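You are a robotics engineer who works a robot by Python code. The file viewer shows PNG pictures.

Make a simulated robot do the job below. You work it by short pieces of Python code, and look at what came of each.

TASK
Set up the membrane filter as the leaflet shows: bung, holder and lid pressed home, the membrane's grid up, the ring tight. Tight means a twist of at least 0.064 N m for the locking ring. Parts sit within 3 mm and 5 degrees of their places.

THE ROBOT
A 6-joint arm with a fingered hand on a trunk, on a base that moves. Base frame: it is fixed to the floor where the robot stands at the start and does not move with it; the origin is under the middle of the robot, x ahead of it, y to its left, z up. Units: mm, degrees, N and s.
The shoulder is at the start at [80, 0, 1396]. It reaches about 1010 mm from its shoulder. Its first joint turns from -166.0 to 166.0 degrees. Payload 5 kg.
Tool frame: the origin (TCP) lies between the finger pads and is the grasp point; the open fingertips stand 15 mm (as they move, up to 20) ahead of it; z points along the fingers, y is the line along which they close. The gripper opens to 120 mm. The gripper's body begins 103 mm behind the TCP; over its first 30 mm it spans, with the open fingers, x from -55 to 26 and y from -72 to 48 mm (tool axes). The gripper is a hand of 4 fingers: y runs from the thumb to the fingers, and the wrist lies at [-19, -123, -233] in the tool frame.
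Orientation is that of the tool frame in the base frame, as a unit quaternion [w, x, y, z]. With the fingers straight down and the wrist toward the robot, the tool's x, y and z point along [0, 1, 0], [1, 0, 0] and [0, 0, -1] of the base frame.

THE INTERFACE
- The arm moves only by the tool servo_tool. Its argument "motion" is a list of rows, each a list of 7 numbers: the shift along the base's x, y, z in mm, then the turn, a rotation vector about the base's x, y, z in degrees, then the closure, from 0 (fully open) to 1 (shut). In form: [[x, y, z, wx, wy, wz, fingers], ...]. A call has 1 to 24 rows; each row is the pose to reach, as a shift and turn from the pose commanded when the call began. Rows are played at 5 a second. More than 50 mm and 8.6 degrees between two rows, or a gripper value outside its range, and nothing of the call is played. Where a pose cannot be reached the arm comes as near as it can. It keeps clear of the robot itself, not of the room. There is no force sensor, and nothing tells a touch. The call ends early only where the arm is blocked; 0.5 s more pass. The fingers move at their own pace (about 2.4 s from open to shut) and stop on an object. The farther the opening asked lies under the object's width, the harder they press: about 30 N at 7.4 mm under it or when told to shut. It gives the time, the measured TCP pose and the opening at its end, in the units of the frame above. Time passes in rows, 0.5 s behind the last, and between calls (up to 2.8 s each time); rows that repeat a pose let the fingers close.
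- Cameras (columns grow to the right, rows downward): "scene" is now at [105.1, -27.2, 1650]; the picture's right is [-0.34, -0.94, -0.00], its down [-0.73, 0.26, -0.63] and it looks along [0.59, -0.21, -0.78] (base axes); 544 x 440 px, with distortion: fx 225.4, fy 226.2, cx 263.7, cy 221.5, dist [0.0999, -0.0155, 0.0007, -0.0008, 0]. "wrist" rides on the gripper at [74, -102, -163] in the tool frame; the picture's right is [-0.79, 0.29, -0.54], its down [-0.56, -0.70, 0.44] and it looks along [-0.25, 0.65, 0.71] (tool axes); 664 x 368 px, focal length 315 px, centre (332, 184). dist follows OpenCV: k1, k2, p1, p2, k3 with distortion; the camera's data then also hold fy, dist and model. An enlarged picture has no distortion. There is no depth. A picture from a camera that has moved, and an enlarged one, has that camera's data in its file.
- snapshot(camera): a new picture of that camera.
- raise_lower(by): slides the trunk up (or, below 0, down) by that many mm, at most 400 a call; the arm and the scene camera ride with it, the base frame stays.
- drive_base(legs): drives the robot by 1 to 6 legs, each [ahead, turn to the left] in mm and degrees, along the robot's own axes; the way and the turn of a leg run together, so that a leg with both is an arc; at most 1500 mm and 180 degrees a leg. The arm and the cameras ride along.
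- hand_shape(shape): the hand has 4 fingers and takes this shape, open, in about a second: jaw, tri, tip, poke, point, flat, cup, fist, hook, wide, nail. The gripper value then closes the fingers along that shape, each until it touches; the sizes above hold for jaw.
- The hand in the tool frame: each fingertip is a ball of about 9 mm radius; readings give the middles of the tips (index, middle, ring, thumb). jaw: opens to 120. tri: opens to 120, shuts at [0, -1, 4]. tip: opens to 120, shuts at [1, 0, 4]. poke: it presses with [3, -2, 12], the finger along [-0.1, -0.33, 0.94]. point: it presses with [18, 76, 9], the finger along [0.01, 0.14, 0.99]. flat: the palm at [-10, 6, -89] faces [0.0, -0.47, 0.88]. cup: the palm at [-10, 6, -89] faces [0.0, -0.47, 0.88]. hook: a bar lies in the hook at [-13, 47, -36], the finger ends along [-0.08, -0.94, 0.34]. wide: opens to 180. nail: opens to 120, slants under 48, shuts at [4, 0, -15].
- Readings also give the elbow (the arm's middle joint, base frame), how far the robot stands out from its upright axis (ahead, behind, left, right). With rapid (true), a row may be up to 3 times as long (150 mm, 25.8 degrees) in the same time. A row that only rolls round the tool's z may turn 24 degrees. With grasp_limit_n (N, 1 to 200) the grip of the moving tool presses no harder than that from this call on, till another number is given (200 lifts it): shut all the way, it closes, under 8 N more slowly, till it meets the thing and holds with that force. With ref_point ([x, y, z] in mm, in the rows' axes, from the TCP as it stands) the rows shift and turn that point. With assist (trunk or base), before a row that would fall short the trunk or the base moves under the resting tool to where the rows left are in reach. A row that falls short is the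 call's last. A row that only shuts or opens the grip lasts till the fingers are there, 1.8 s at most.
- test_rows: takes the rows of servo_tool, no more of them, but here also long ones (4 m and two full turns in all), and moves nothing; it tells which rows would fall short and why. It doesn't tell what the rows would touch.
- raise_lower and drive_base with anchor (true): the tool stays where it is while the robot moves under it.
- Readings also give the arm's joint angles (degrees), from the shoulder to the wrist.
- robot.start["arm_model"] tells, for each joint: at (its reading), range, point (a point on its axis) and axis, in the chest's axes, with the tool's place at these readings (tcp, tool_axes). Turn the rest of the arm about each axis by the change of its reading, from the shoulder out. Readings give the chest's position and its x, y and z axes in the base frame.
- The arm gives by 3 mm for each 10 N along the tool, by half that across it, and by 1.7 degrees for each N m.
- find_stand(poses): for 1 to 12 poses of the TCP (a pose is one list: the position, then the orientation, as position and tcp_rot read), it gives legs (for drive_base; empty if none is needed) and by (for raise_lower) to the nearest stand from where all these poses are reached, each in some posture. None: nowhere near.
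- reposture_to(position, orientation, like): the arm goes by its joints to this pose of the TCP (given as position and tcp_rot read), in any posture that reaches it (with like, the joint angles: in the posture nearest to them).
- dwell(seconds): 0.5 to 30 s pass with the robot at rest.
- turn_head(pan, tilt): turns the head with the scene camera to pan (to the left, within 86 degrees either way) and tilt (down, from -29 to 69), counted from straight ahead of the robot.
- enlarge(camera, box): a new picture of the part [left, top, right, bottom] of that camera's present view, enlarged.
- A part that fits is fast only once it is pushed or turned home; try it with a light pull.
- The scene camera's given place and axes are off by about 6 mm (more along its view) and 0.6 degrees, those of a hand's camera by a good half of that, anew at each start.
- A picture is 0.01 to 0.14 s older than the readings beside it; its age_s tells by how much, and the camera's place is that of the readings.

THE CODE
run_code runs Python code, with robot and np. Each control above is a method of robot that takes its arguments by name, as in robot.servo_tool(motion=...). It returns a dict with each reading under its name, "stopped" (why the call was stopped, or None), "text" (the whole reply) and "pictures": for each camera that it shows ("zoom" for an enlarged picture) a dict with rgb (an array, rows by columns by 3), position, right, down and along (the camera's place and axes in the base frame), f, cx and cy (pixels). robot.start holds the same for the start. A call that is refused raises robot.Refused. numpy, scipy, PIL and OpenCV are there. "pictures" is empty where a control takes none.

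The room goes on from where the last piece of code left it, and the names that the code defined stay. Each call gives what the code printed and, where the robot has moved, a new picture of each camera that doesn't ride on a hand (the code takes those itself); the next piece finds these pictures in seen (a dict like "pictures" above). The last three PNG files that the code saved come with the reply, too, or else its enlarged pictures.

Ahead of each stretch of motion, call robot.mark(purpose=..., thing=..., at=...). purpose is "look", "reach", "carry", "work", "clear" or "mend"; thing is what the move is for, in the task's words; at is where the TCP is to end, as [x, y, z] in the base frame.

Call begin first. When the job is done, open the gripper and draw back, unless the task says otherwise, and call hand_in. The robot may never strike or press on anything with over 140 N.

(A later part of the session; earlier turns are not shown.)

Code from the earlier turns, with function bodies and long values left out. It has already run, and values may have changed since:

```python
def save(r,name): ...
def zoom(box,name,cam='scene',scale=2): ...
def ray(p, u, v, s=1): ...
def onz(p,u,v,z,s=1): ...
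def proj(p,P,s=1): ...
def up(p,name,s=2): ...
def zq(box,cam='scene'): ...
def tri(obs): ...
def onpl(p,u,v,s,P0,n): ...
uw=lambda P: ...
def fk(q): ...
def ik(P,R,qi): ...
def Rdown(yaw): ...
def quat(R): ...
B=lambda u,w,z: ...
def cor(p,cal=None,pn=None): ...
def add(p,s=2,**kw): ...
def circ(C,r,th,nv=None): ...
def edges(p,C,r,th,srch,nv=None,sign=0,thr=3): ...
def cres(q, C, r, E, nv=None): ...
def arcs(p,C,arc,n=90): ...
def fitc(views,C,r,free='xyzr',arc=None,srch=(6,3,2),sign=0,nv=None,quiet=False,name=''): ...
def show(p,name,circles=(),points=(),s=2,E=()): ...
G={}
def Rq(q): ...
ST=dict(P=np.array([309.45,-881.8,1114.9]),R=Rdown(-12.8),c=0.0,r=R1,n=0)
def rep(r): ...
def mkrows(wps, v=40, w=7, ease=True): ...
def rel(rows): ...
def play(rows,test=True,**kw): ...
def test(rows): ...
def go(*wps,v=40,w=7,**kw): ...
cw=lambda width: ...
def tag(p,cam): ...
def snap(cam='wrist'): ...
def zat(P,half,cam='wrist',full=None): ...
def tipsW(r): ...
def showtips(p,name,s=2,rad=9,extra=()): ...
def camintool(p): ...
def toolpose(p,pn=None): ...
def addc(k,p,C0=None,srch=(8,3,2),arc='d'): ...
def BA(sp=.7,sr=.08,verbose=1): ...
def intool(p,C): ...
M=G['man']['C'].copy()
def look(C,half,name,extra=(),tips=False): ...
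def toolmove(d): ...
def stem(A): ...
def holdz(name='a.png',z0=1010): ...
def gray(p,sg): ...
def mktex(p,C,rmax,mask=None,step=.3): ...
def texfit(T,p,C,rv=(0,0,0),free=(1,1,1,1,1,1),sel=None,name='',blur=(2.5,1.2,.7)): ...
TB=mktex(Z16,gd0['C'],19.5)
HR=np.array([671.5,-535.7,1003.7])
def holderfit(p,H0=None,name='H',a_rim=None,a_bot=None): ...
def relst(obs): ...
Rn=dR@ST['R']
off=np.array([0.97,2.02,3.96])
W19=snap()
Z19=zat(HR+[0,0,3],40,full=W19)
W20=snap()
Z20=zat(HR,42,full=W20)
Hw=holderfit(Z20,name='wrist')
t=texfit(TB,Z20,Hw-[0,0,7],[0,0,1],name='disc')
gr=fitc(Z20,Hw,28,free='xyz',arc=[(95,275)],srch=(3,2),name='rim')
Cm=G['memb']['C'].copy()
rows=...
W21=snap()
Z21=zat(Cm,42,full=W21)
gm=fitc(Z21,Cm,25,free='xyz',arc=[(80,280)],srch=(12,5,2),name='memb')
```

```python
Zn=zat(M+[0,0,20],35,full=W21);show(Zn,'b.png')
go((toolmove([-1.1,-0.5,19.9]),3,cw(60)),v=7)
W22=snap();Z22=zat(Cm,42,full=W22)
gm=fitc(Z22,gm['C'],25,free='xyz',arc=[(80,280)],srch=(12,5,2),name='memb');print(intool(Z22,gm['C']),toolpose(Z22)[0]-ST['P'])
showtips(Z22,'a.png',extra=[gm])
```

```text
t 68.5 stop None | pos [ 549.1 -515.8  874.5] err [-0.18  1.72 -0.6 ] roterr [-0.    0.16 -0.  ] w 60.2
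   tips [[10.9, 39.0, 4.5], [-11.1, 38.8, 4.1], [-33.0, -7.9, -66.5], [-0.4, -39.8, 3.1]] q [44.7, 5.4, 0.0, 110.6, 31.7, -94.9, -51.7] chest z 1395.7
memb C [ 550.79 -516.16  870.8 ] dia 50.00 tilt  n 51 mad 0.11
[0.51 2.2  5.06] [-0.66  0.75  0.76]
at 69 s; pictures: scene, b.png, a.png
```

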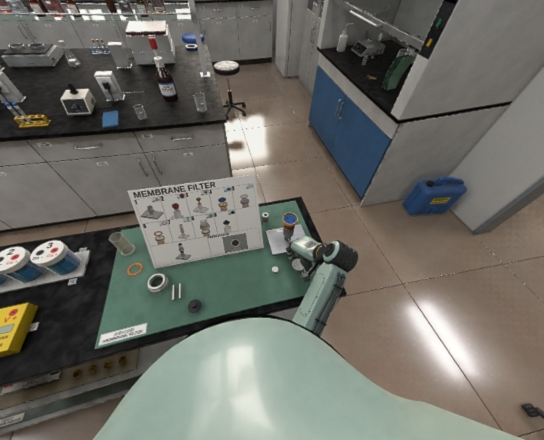

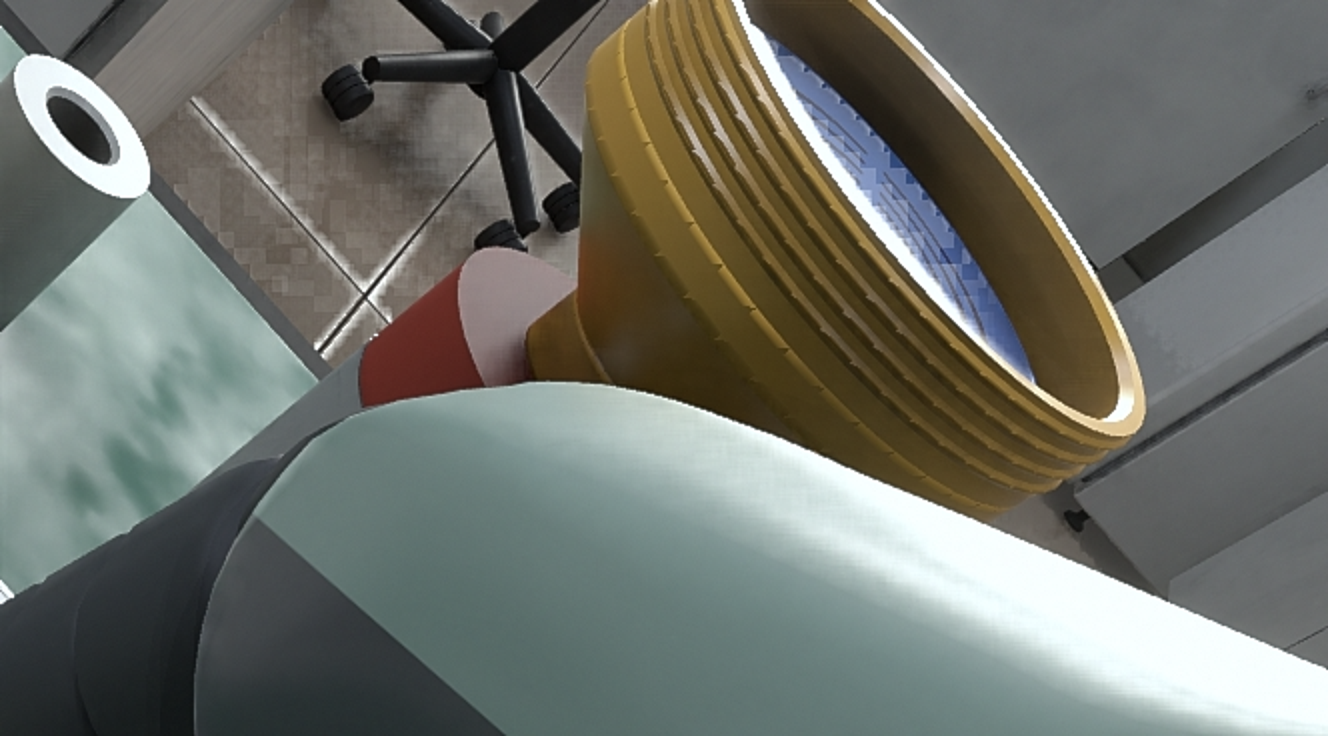

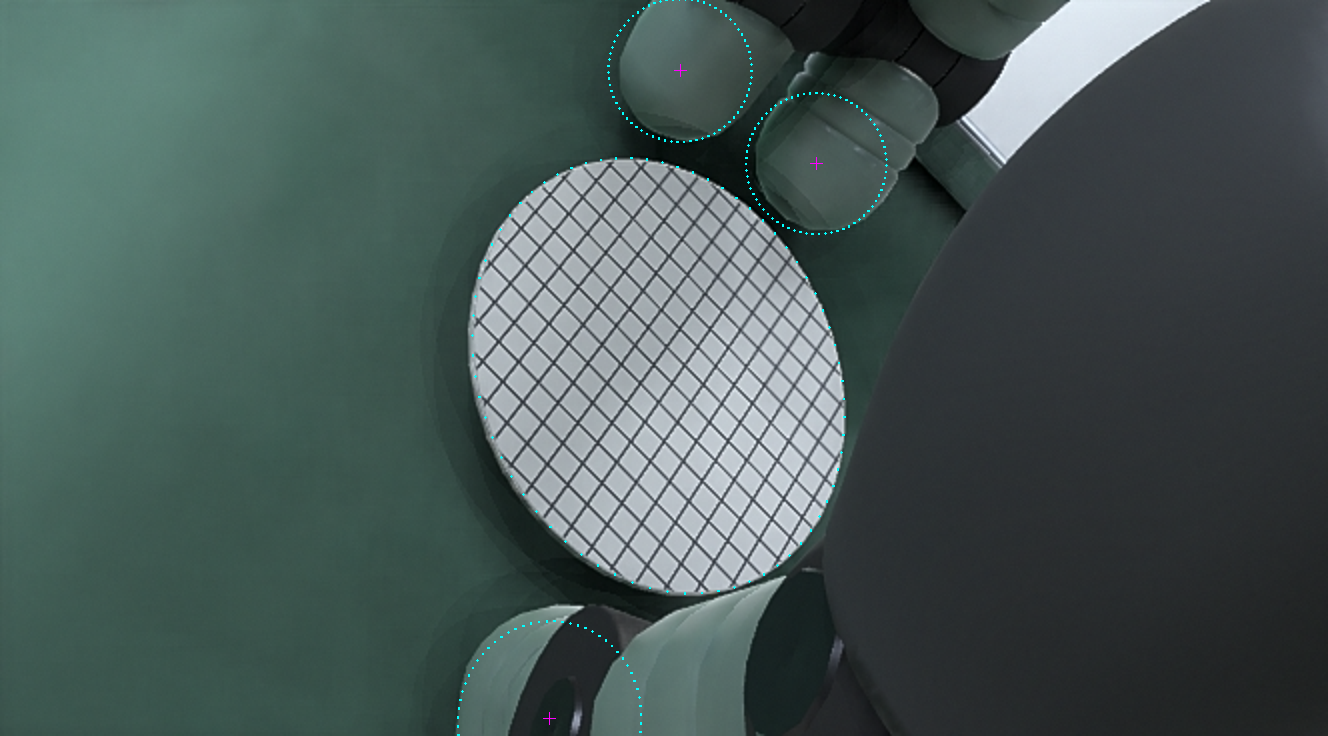

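```python
TM=mktex(Z22,gm['C'],21)
P1=toolmove([0.1,0.3,0.9])
play([(P1,ST['R'],cw(57)),(P1,ST['R'],cw(43.5))],grasp_limit_n=4)
rep(robot.dwell(seconds=0.5))
W23=snap();Z23=zat(Cm,42,full=W23)
g=fitc(Z23,gm['C'],25,free='xy',arc=[(-70,20),(230,290)],srch=(10,5,2),name='memb')
t=texfit(TM,Z23,g['C'],name='in hand',sel=lambda L:L[:,0]>-15);off=intool(Z23,t['C']);print(off)
showtips(Z23,'a.png',extra=[(t['C'],25,t['nv'])])
```

```text
t 70.0 stop None | pos [ 548.  -516.7  874.9] err [-1.58  0.71  0.7 ] roterr [-0.    0.16 -0.  ] w 45.7
   tips [[10.6, 31.0, 3.9], [-11.1, 31.0, 4.2], [-32.8, -8.2, -70.6], [0.3, -32.5, 2.8]] q [44.7, 5.4, 0.0, 110.5, 31.6, -94.7, -51.8] chest z 1395.7
t 70.5 stop None | pos [ 548.  -516.7  874.8] err [-1.58  0.71  0.6 ] roterr [-0.    0.16 -0.  ] w 44.9
   tips [[12.2, 30.7, 5.0], [-11.1, 31.0, 4.2], [-33.3, -6.6, -73.8], [0.3, -32.5, 2.8]] q [44.7, 5.4, 0.0, 110.5, 31.6, -94.7, -51.8] chest z 1395.7
memb C [ 550.85 -516.59  870.8 ] dia 50.00 tilt  n 34 mad 0.19
in hand C [ 550.29 -516.39  872.7 ] rot [-0.14 -0.49  1.73] resid 0.16
[0.27 2.19 3.46]
at 71 s; pictures: scene, a.png
```

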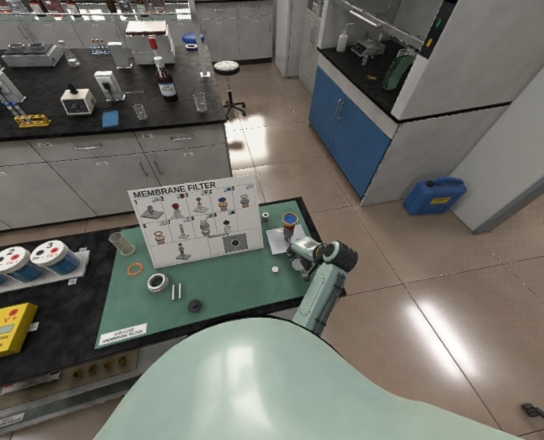

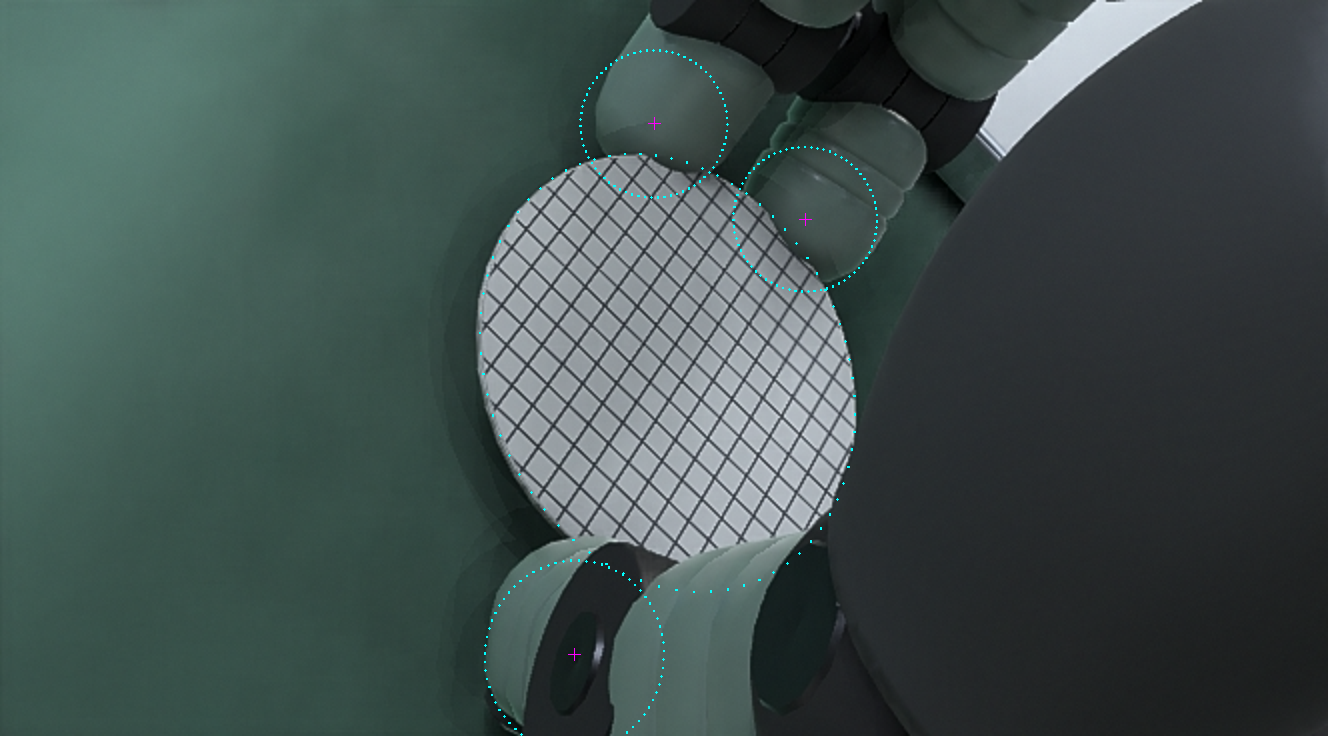

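```python
HRc=Z20['cmd'][0]+Z20['cmd'][1]@intool(Z20,gr['C']);print('rim in commanded frame',HRc)
Pt=np.r_[HRc[:2],0]-Rdown(3)@off*[1,1,0]+[0,0,1021.5]
robot.mark(purpose='carry',thing='membrane',at=[float(Pt[0]),float(Pt[1]),1019.])
rows=mkrows([(ST['P']+[0,0,10],3,None)],v=5,ease=False)
P0=ST['P'].copy();ST['P']=rows[-1][0].copy()
rows+=mkrows([([556,-517.5,985],3,None),([585,-522,1027],3,None),(Pt+[-14,2,5],3,None),(Pt,3,None)],v=24);ST['P']=P0
rows+=[rows[-1]]
test(rows);play(rows)
W24=snap();Z24=zat(HR+[0,0,5],40,full=W24)
t=texfit(TM,Z24,toolpose(Z24)[0]+Rdown(3)@off,t['rv'],name='memb',sel=lambda L:L[:,0]>-15);print(intool(Z24,t['C']),toolpose(Z24)[0]-ST['P'],ST['P'])
HR=np.array([671.8,-535.3,1004.2])
Hw=holderfit(Z24,name='wrist');print('offset',t['C']-Hw)
show(Z24,'a.png',[(t['C'],25,t['nv']),(Hw,28),(Hw-[0,0,14],28)])
```

```text
rim in commanded frame [ 672.81 -535.57 1004.45]
14 every row is in reach
fingertips at the last pose, as now bent (base frame): [[701.0, -522.0, 1016.0], [702.0, -545.0, 1017.0], [665.0, -569.0, 1095.0], [638.0, -538.0, 1018.0]]
t 73.6 stop None | pos [ 670.7 -535.  1020.3] err [ 0.06  0.96 -1.2 ] roterr [0.07 0.25 0.08] w 44.0
   tips [[11.2, 30.0, 3.6], [-11.0, 29.7, 4.1], [-33.3, -8.1, -65.6], [0.3, -32.5, 2.8]] q [33.6, 26.4, 0.0, 107.0, 28.3, -105.5, -35.0] chest z 1395.7
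memb C [ 666.3  -532.63 1023.18] rot [ 6.61 -4.18 -2.22] resid 1.00
[ 3.14 -3.92 -2.43] [-0.27  0.4  -0.75] [ 670.64 -535.96 1021.5 ]
wrist bottom C [ 672.26 -536.22  990.2 ] dia 56.00 tilt  n 20 mad 0.11
wrist rim C [ 671.91 -536.07 1004.2 ] dia 56.00 tilt  n 11 mad 0.14
wrist [ 672.16 -536.26] mad 0.23
offset [-5.86  3.63 18.98]
at 74 s; pictures: scene, a.png
```

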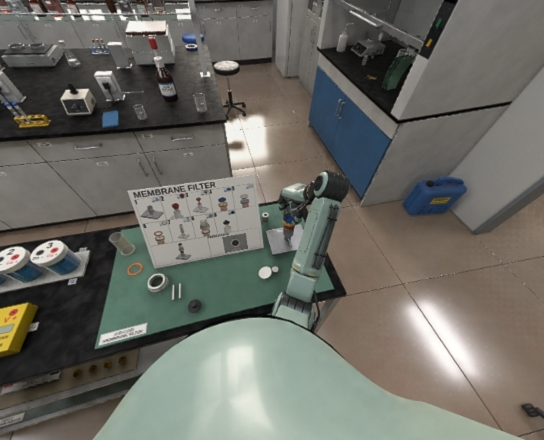

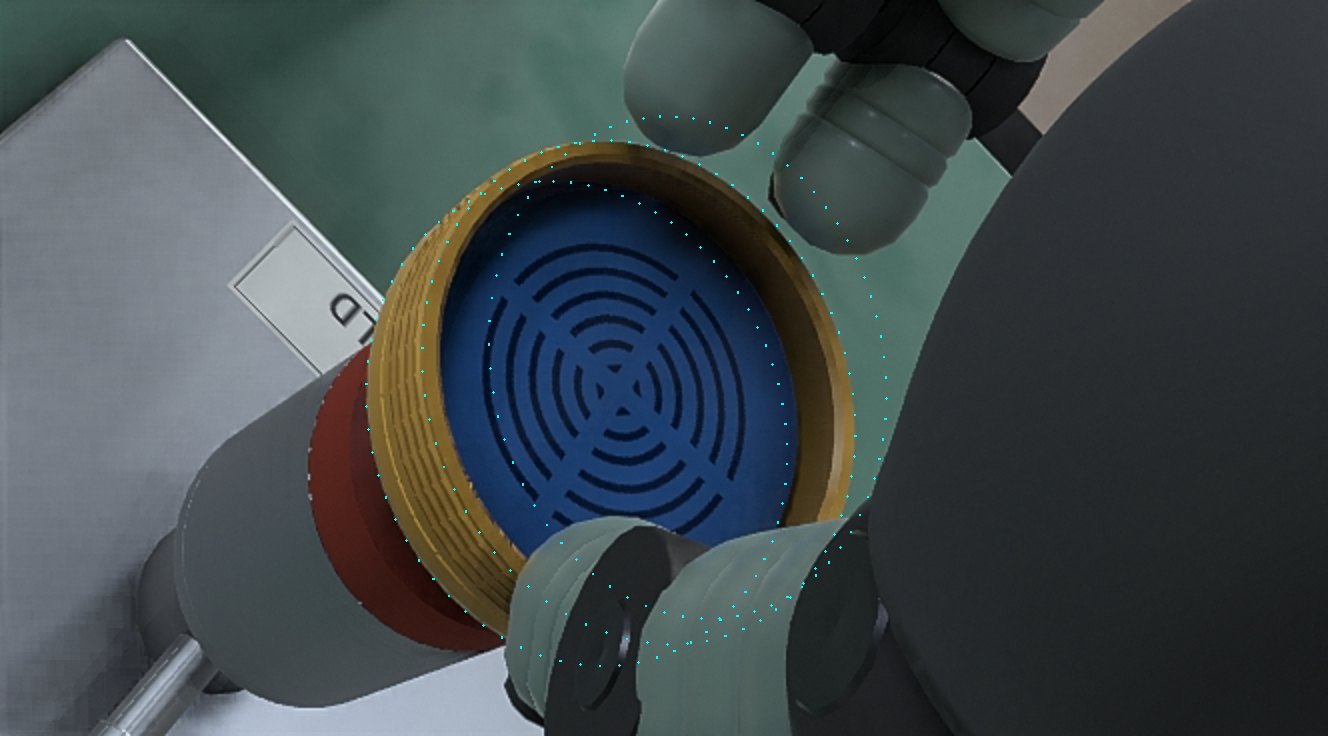

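```python
SF=snap('scene');Zs=tag(zoom([245,250,305,295],'a.png'),'scene');up(W24,'b.png')
```

```text
at 74 s; pictures: a.png, b.png
```

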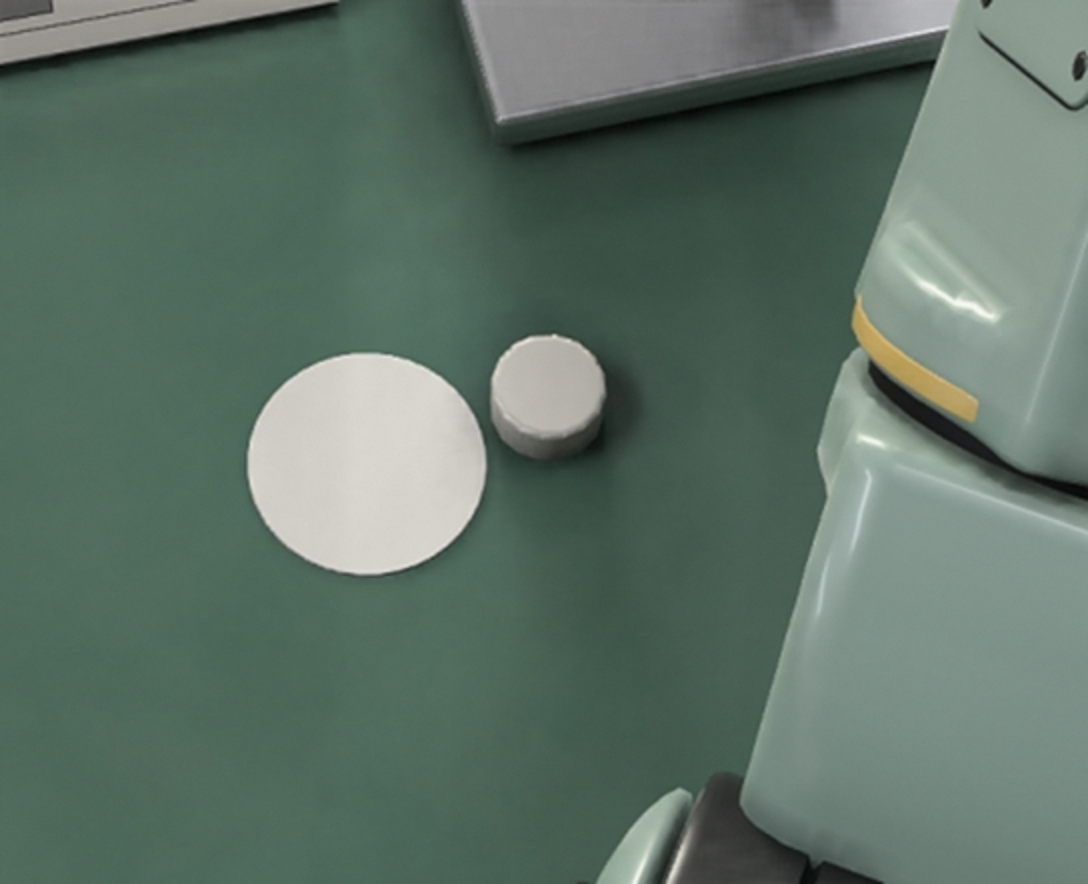

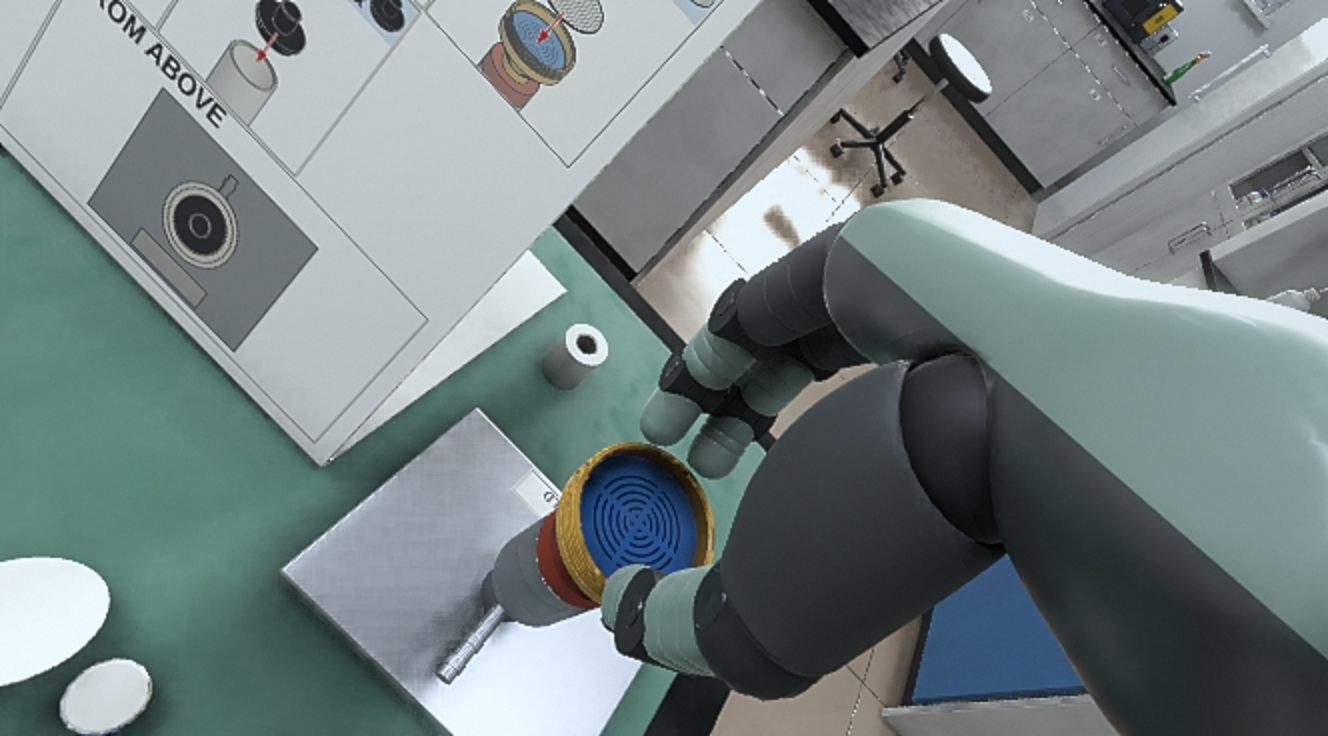

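```python
C0=onz(cor(Zs),367,463,857.5,2);g=fitc(Zs,C0,25,free='xy',srch=(8,3,2),name='memb');Cm=g['C'];print(uw(Cm))
g=fitc(Zs,[568.4,-417.9,869.5],12,free='xyr',srch=(8,3,2),name='pedestal');PED1=g
robot.mark(purpose='mend',thing='membrane',at=[float(Cm[0]),float(Cm[1]),865])
rows=mkrows([(ST['P']+[-3,3,9],3,cw(60)),([612,-452,1020],3,cw(80)),([580,-395,965],3,cw(100)),([Cm[0]-1,Cm[1],915],3,cw(110))],v=32);test(rows);play(rows)
r=robot.hand_shape(shape='nail');ST['c']=0;rep(r)
r=go((ST['P']-[0,0,15],None,cw(58)),v=3)
W25=snap();Z25=zat(ST['P']-[0,0,10],62,full=W25);showtips(Z25,'a.png');up(W25,'c.png')
SF=snap('scene');Zs=zat(ST['P']-[0,0,5],70,'scene',SF);showtips(Zs,'b.png')
```

```text
memb C [ 575.38 -388.51  857.5 ] dia 50.00 tilt  n 90 mad 0.06
[ 643.65 -260.22  857.5 ]
pedestal C [ 570.1  -418.41  869.5 ] dia 23.36 tilt  n 21 mad 0.37
9 every row is in reach
fingertips at the last pose, as now bent (base frame): [[603.0, -376.0, 911.0], [605.0, -398.0, 911.0], [568.0, -422.0, 980.0], [543.0, -390.0, 912.0]]
t 76.2 stop None | pos [ 571.2 -388.8  913.5] err [-3.18 -0.29 -1.5 ] roterr [-0.08  0.08 -0.08] w 93.4
   tips [[12.3, 55.7, 5.4], [-11.4, 55.4, 4.5], [-32.8, -8.4, -63.7], [0.3, -56.7, 2.6]] q [28.4, -3.5, 0.0, 127.7, 24.9, -95.5, -35.4] chest z 1395.7
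t 77.1 stop None | pos [ 571.2 -388.8  913.7] err [-3.18 -0.29 -1.3 ] roterr [-0.08  0.08 -0.08] w 108.5
   tips [[-0.6, 67.8, 2.9], [-12.1, -3.9, -49.8], [-32.8, -8.4, -63.7], [-0.1, -70.0, 1.3]] q [28.4, -3.5, 0.0, 127.8, 24.9, -95.5, -35.4] chest z 1395.7
t 78.8 stop None | pos [ 573.7 -389.5  899.1] err [-0.68 -0.99 -0.9 ] roterr [-0.08  0.08 -0.08] w 59.9
   tips [[1.1, 38.0, -7.5], [-12.2, -4.6, -55.2], [-32.8, -8.4, -63.7], [0.0, -41.0, -3.9]] q [28.2, -4.3, 0.0, 126.0, 24.8, -93.1, -36.3] chest z 1395.7
at 79 s; pictures: scene, a.png, c.png, b.png
```

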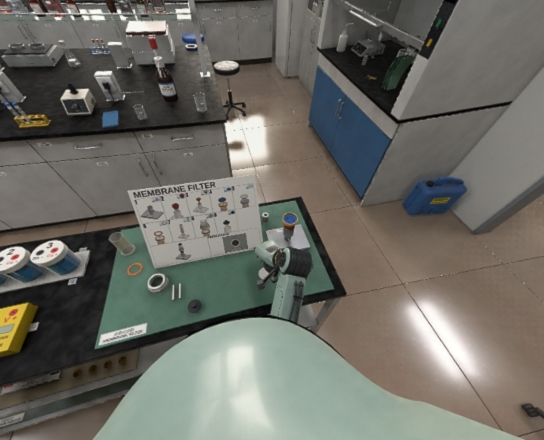

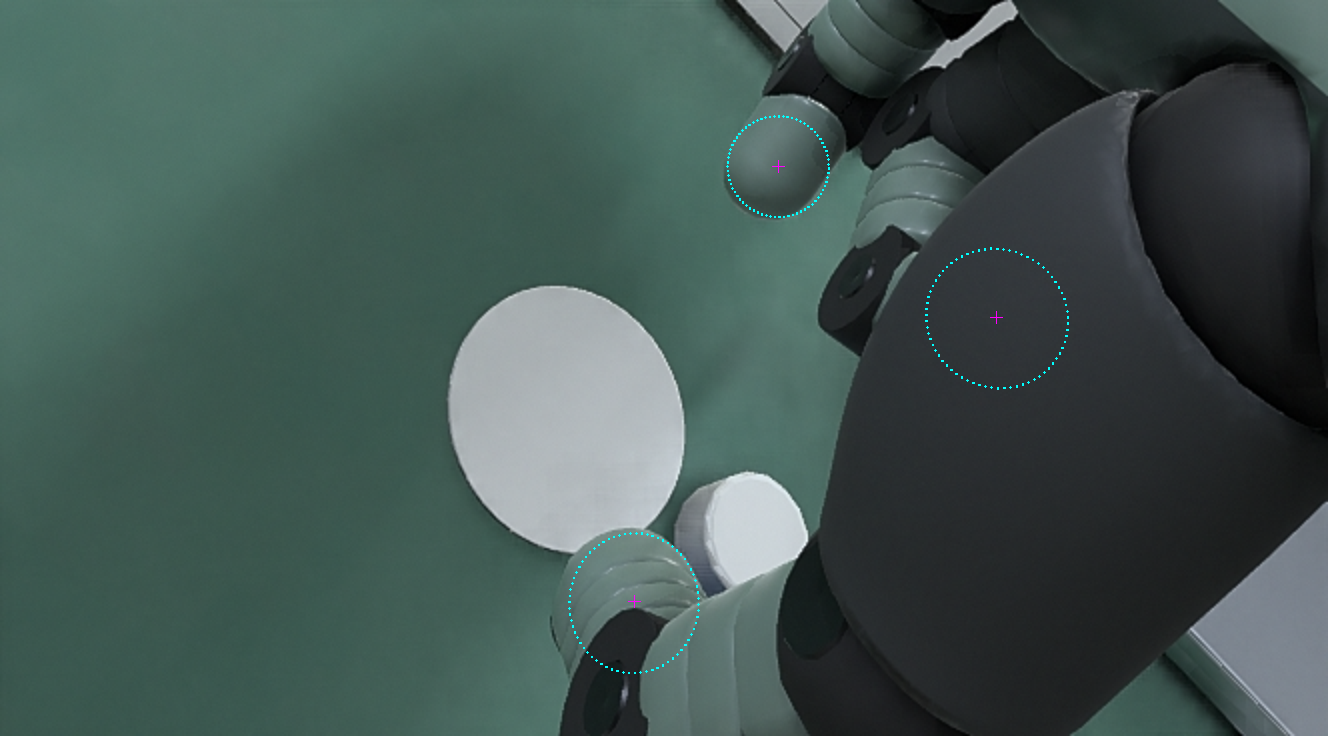

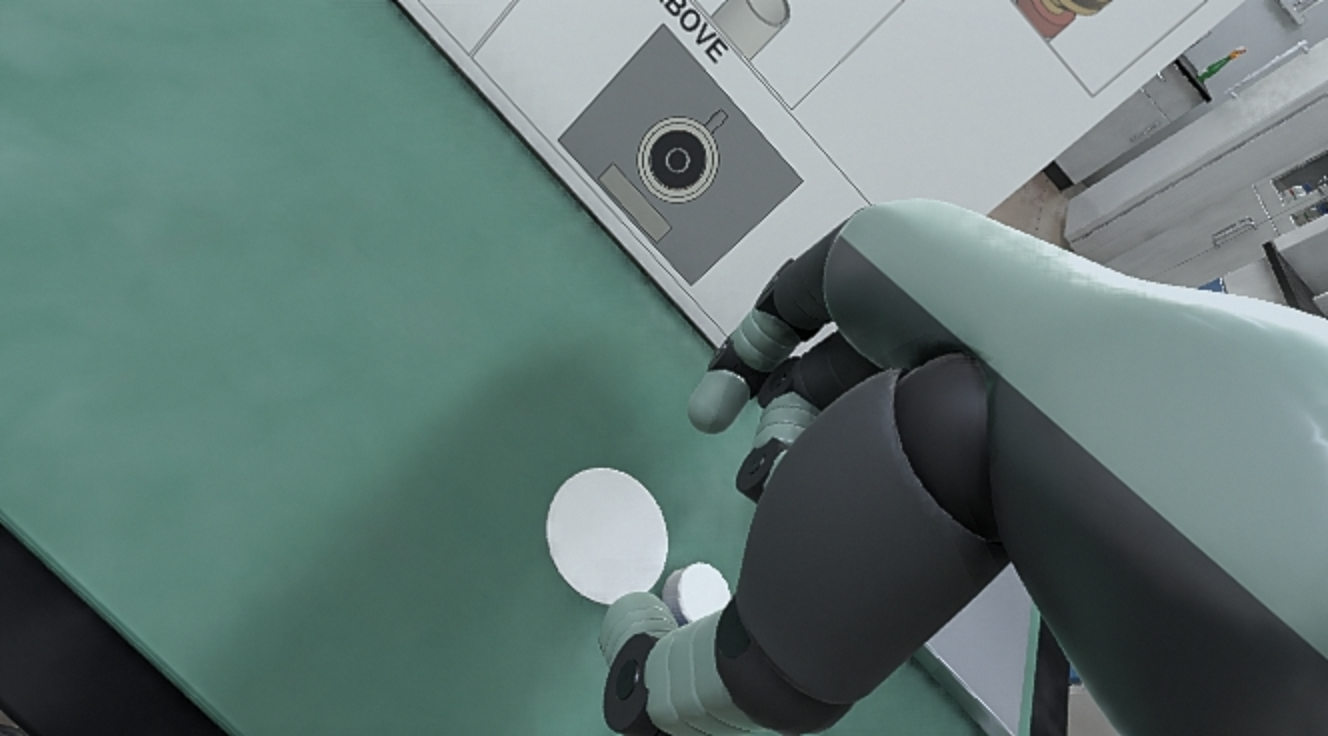

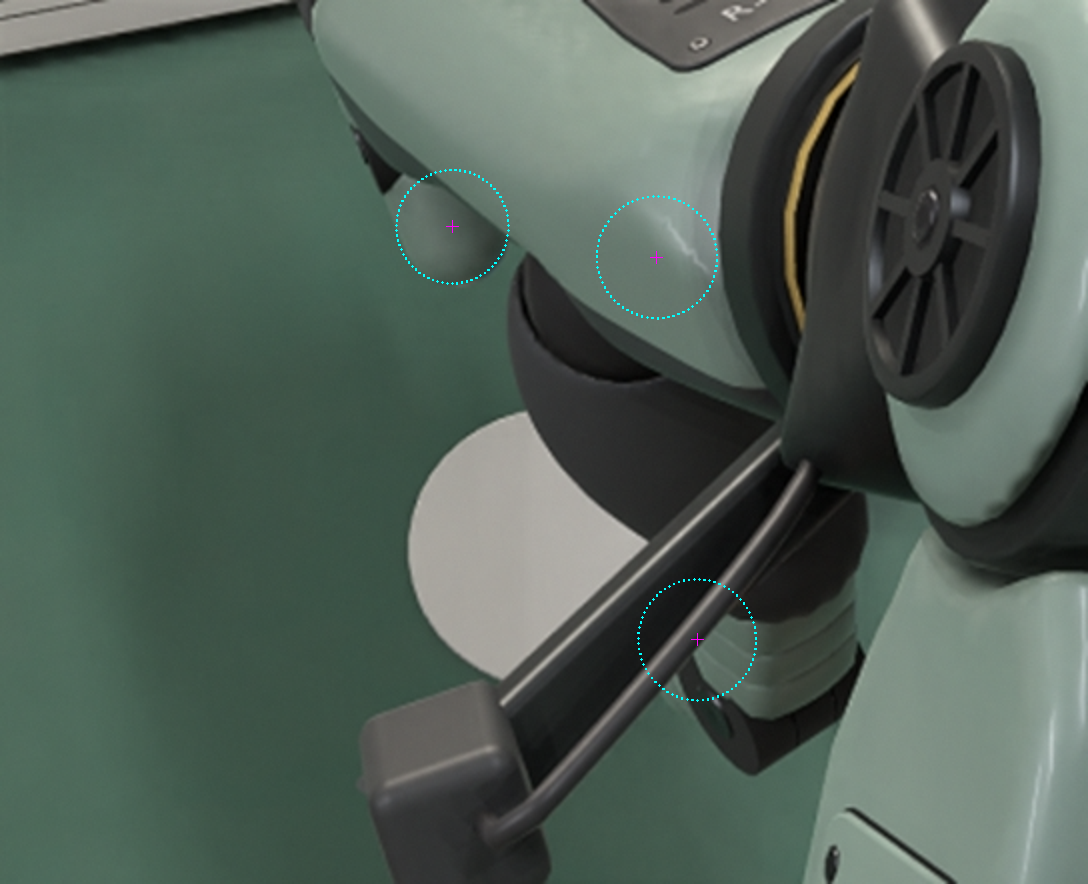

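```python
g=fitc(Z25,Cm,25,free='xyz',arc=[(-60,20),(90,290)],srch=(12,5,2),name='memb');print(intool(Z25,g['C']))
Cm=g['C']
go(([Cm[0]+.3,Cm[1]-1.5,872],3,cw(46)),v=7)
rep(robot.dwell(seconds=0.5))
W26=snap();Z26=zat(ST['P']-[0,0,0],45,full=W26)
g=fitc(Z26,Cm,25,free='xyz',arc=[(-60,20),(110,290)],srch=(12,5,2),name='memb');print(intool(Z26,g['C']))
showtips(Z26,'a.png',extra=[g])
SF=snap('scene');Zs=zat(ST['P']-[0,0,5],55,'scene',SF);showtips(Zs,'b.png')
```

```text
memb C [ 575.1  -387.6   857.37] dia 50.00 tilt  n 71 mad 0.10
[ 1.27  2.57 41.26]
t 80.5 stop None | pos [ 574.5 -388.3  871.2] err [-0.9  0.8 -0.8] roterr [-0.08  0.08  0.08] w 50.3
   tips [[1.8, 31.9, -13.0], [-11.6, -4.0, -56.4], [-32.0, -8.4, -66.1], [2.2, -33.7, -14.0]] q [28.2, -5.8, 0.0, 122.5, 24.7, -88.5, -38.4] chest z 1395.7
t 81.0 stop None | pos [ 574.7 -388.4  871.2] err [-0.7  0.7 -0.8] roterr [-0.    0.16  0.08] w 43.6
   tips [[3.4, 30.4, -15.2], [-12.3, -4.1, -58.1], [-33.4, -7.6, -67.2], [2.1, -32.0, -16.0]] q [28.2, -5.8, 0.0, 122.5, 24.7, -88.5, -38.4] chest z 1395.7
memb C [ 575.64 -387.64  859.72] dia 50.00 tilt  n 67 mad 0.12
[ 1.67  1.92 13.44]
at 81 s; pictures: scene, a.png, b.png
```

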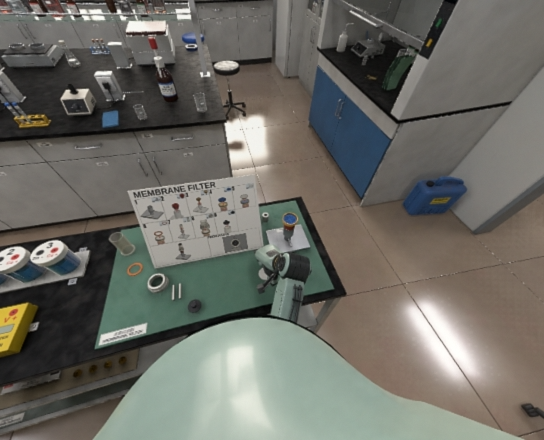

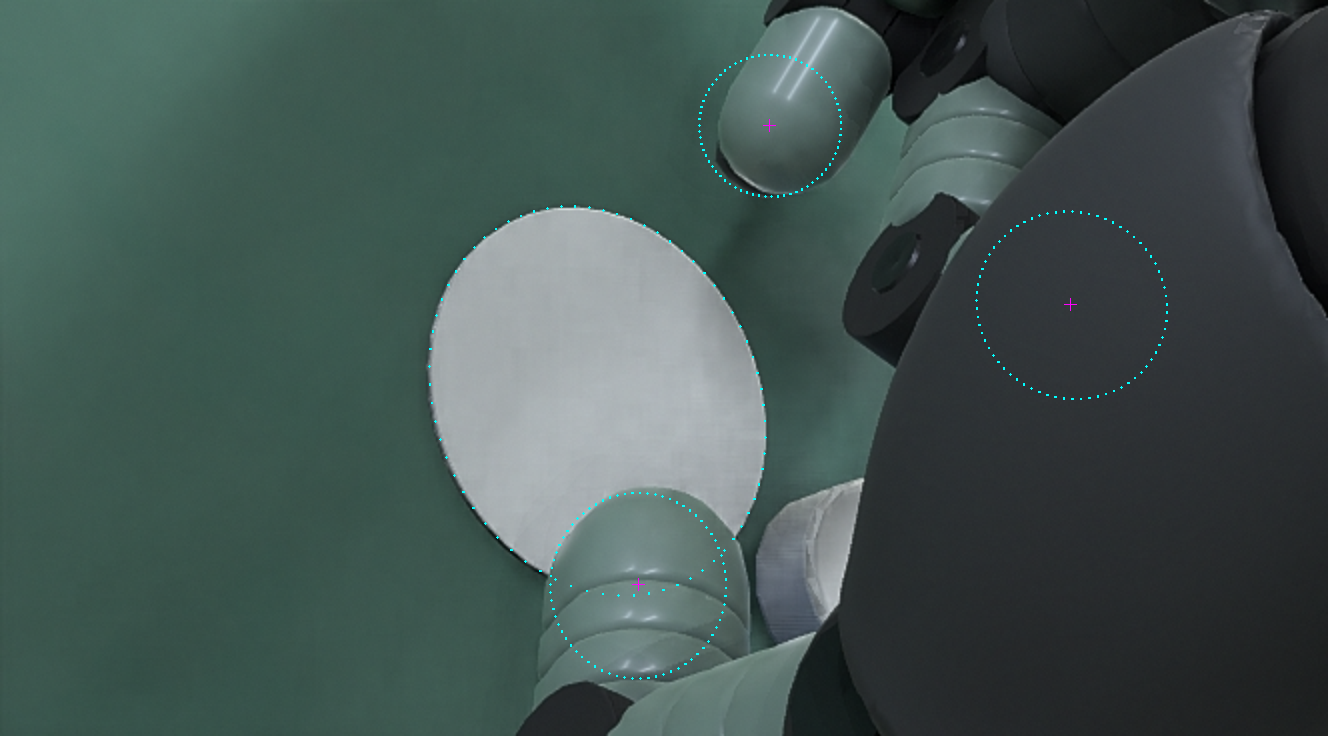

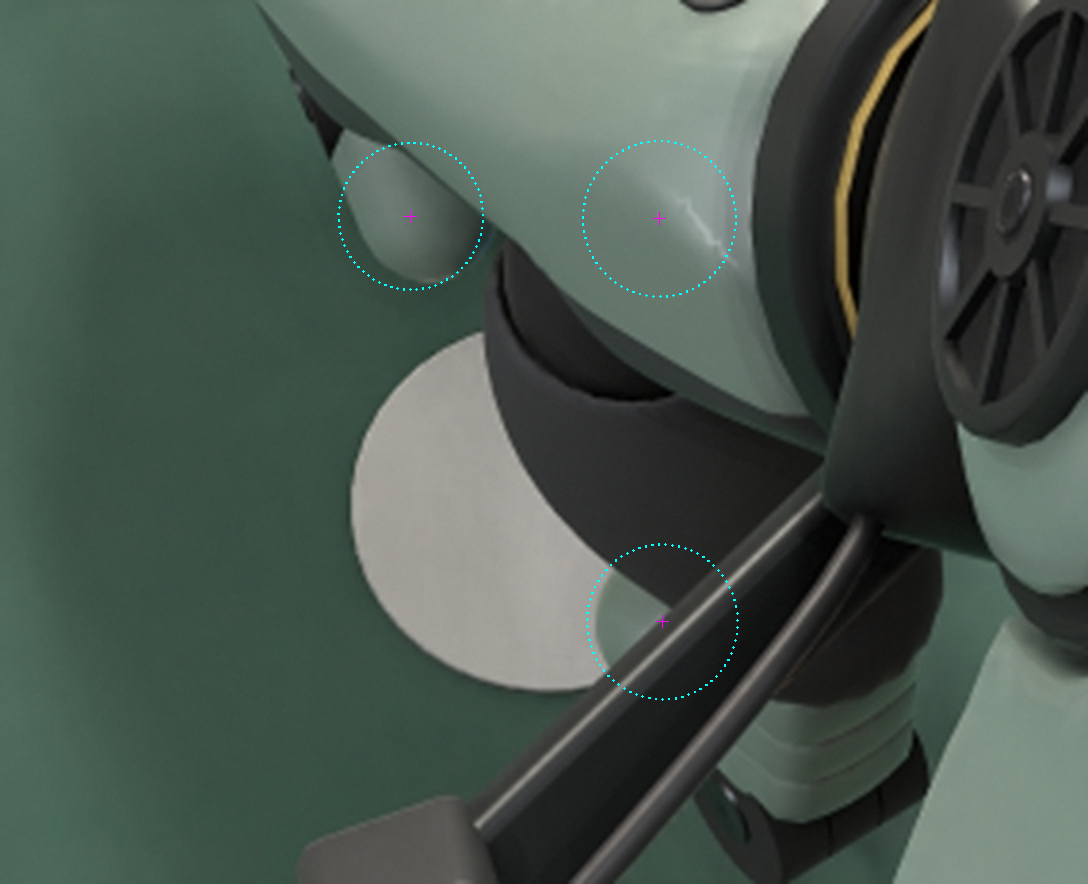

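```python
Zn=zat(tipsW(ST['r'])[0],16,full=W26);showtips(Zn,'a.png')
P,R=toolpose(Z26)
for z in (-8,-6,-4):
    print(z,[intool(Z26,onz(cor(Z26),u,v,P[2]-z,2)) for u,v in ((716,162),(745,186),(778,196))])
```

```text
-8 [array([ 7.46, 25.66, -8.  ]), array([ 2.54, 25.11, -8.  ]), array([-2.38, 26.83, -8.  ])]
-6 [array([ 6.55, 27.28, -6.  ]), array([ 1.57, 26.73, -6.  ]), array([-3.42, 28.47, -6.  ])]
-4 [array([ 5.64, 28.91, -4.  ]), array([ 0.59, 28.34, -4.  ]), array([-4.46, 30.11, -3.99])]
at 81 s; pictures: a.png
```

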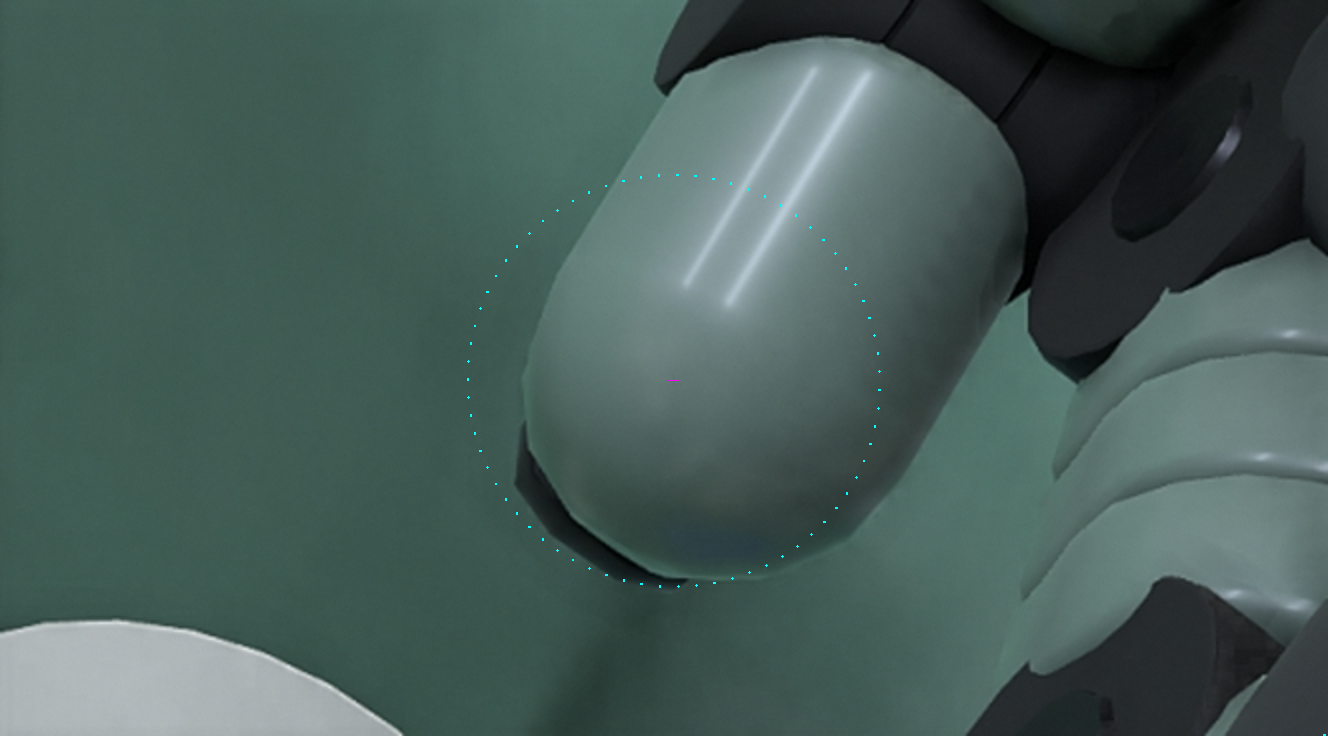

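```python
P1=toolmove([-1.0,3.0,0]);P1[2]=853.5
play(mkrows([(P1+[0,0,10],3,None),(P1,3,None)],v=5)+[(P1,ST['R'],ST['c'])])
def membview(name='a.png',arc=[(-60,10),(240,290)],C=None):
    w=snap();z=zat(Cm if C is None else C,38,full=w)
    g=fitc(z,Cm if C is None else C,25,free='xy',arc=arc,srch=(14,5,2),name='memb');print('in tool',intool(z,g['C']),'lag',toolpose(z)[0]-ST['P'])
    showtips(z,name,extra=[g]);return w,z,g
W27,Z27,g=membview()
```

```text
t 82.5 stop None | pos [ 577.8 -390.8  853.8] err [-0.65 -0.85  0.3 ] roterr [-0.    0.16  0.08] w 45.8
   tips [[2.6, 32.1, -15.2], [-12.7, -4.3, -54.9], [-32.7, -7.6, -64.8], [2.0, -32.8, -16.5]] q [27.9, -6.2, 0.0, 119.7, 24.6, -85.4, -39.5] chest z 1395.7
memb C [ 577.75 -387.51  857.37] dia 50.00 tilt  n 31 mad 0.16
in tool [ 2.39 -0.88 -3.67] lag [0.31 0.1  0.2 ]
at 82 s; pictures: scene, a.png
```

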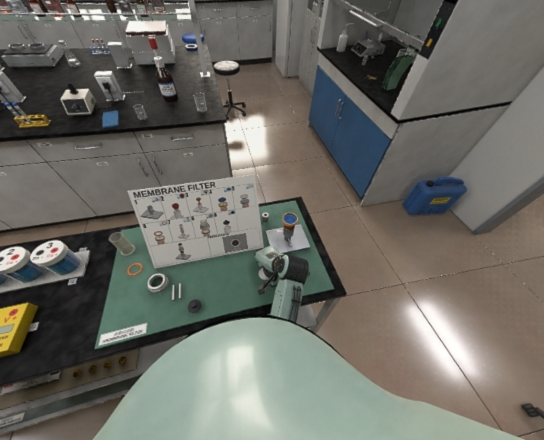

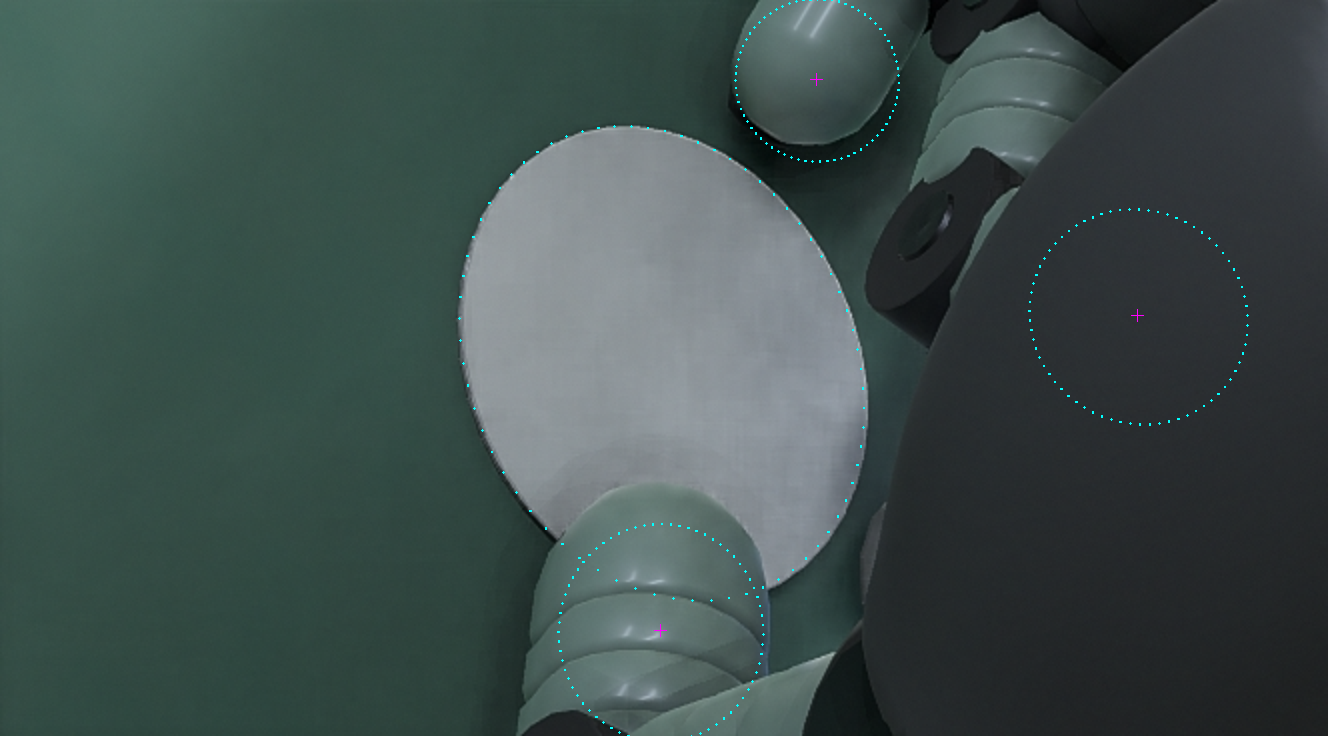

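```python
def showtips(p,name,s=2,rad=9,extra=()):
    q=cor(p);cs=list(extra)
    if p['cam']=='wrist': P,R=toolpose(p);T=P+np.array(p['rd']['fingertips'])@R.T
    else: T=tipsW(p['rd'])
    T=T[[0,3]] if p['rd']['shape'] in('nail','tip') else T[[0,1,3]]
    for X in T: cs.append((X,rad,X-q['position']))
    show(p,name,cs,T,s=s)
P1=ST['P']-[0,0,4]
play([(P1+[0,0,2],ST['R'],ST['c']),(P1,ST['R'],ST['c']),(P1,ST['R'],ST['c'])])
W28,Z28,g=membview()
```

```text
t 83.3 stop None | pos [ 578.6 -390.2  851.4] err [ 0.15 -0.25  1.9 ] roterr [0.   0.   0.08] w 46.0
   tips [[2.2, 32.1, -16.4], [-12.7, -4.3, -54.9], [-32.7, -7.6, -64.8], [2.0, -32.8, -16.5]] q [28.0, -6.3, 0.0, 119.4, 24.8, -85.0, -39.7] chest z 1395.7
memb C [ 576.92 -388.36  857.37] dia 50.00 tilt  n 31 mad 0.20
in tool [ 2.42 -0.97 -4.39] lag [-0.43 -0.77  3.48]
at 83 s; pictures: scene, a.png
```

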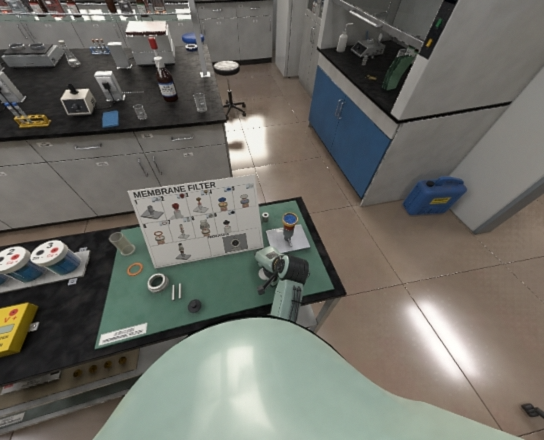

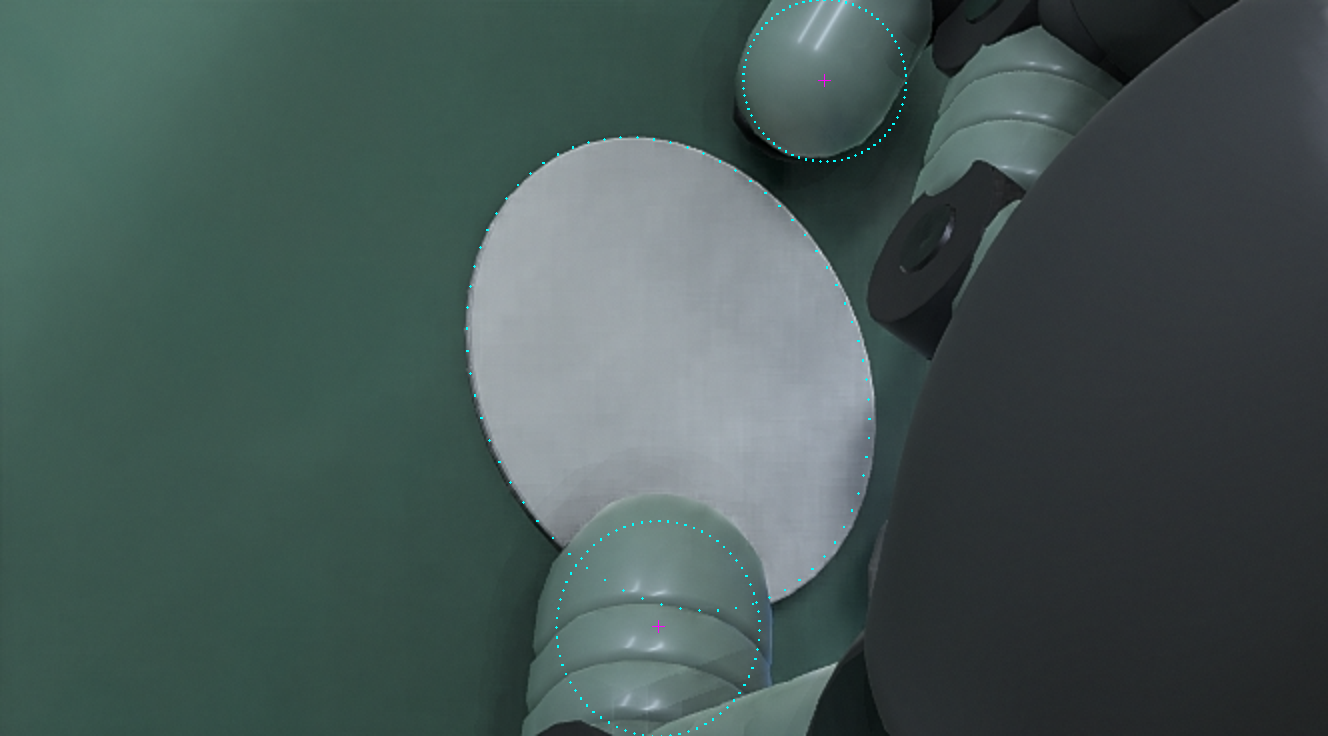

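```python
P1=ST['P']+[0,0,1.0]
play([(P1,ST['R'],ST['c']),(P1,ST['R'],1.0)],grasp_limit_n=5)
W29,Z29,g=membview()
```

```text
t 84.6 stop None | pos [ 578.4 -390.3  851.6] err [-0.05 -0.35  1.1 ] roterr [0.   0.   0.08] w 36.2
   tips [[3.2, 28.3, -15.0], [-12.7, -4.3, -54.9], [-32.7, -7.6, -64.8], [3.2, -24.3, -16.7]] q [28.0, -6.3, 0.0, 119.4, 24.7, -85.1, -39.7] chest z 1395.7
memb C [ 577.36 -388.36  857.37] dia 50.00 tilt  n 31 mad 0.31
in tool [ 2.4  -0.27 -4.24] lag [-0.68 -0.8   2.63]
at 85 s; pictures: scene, a.png
```

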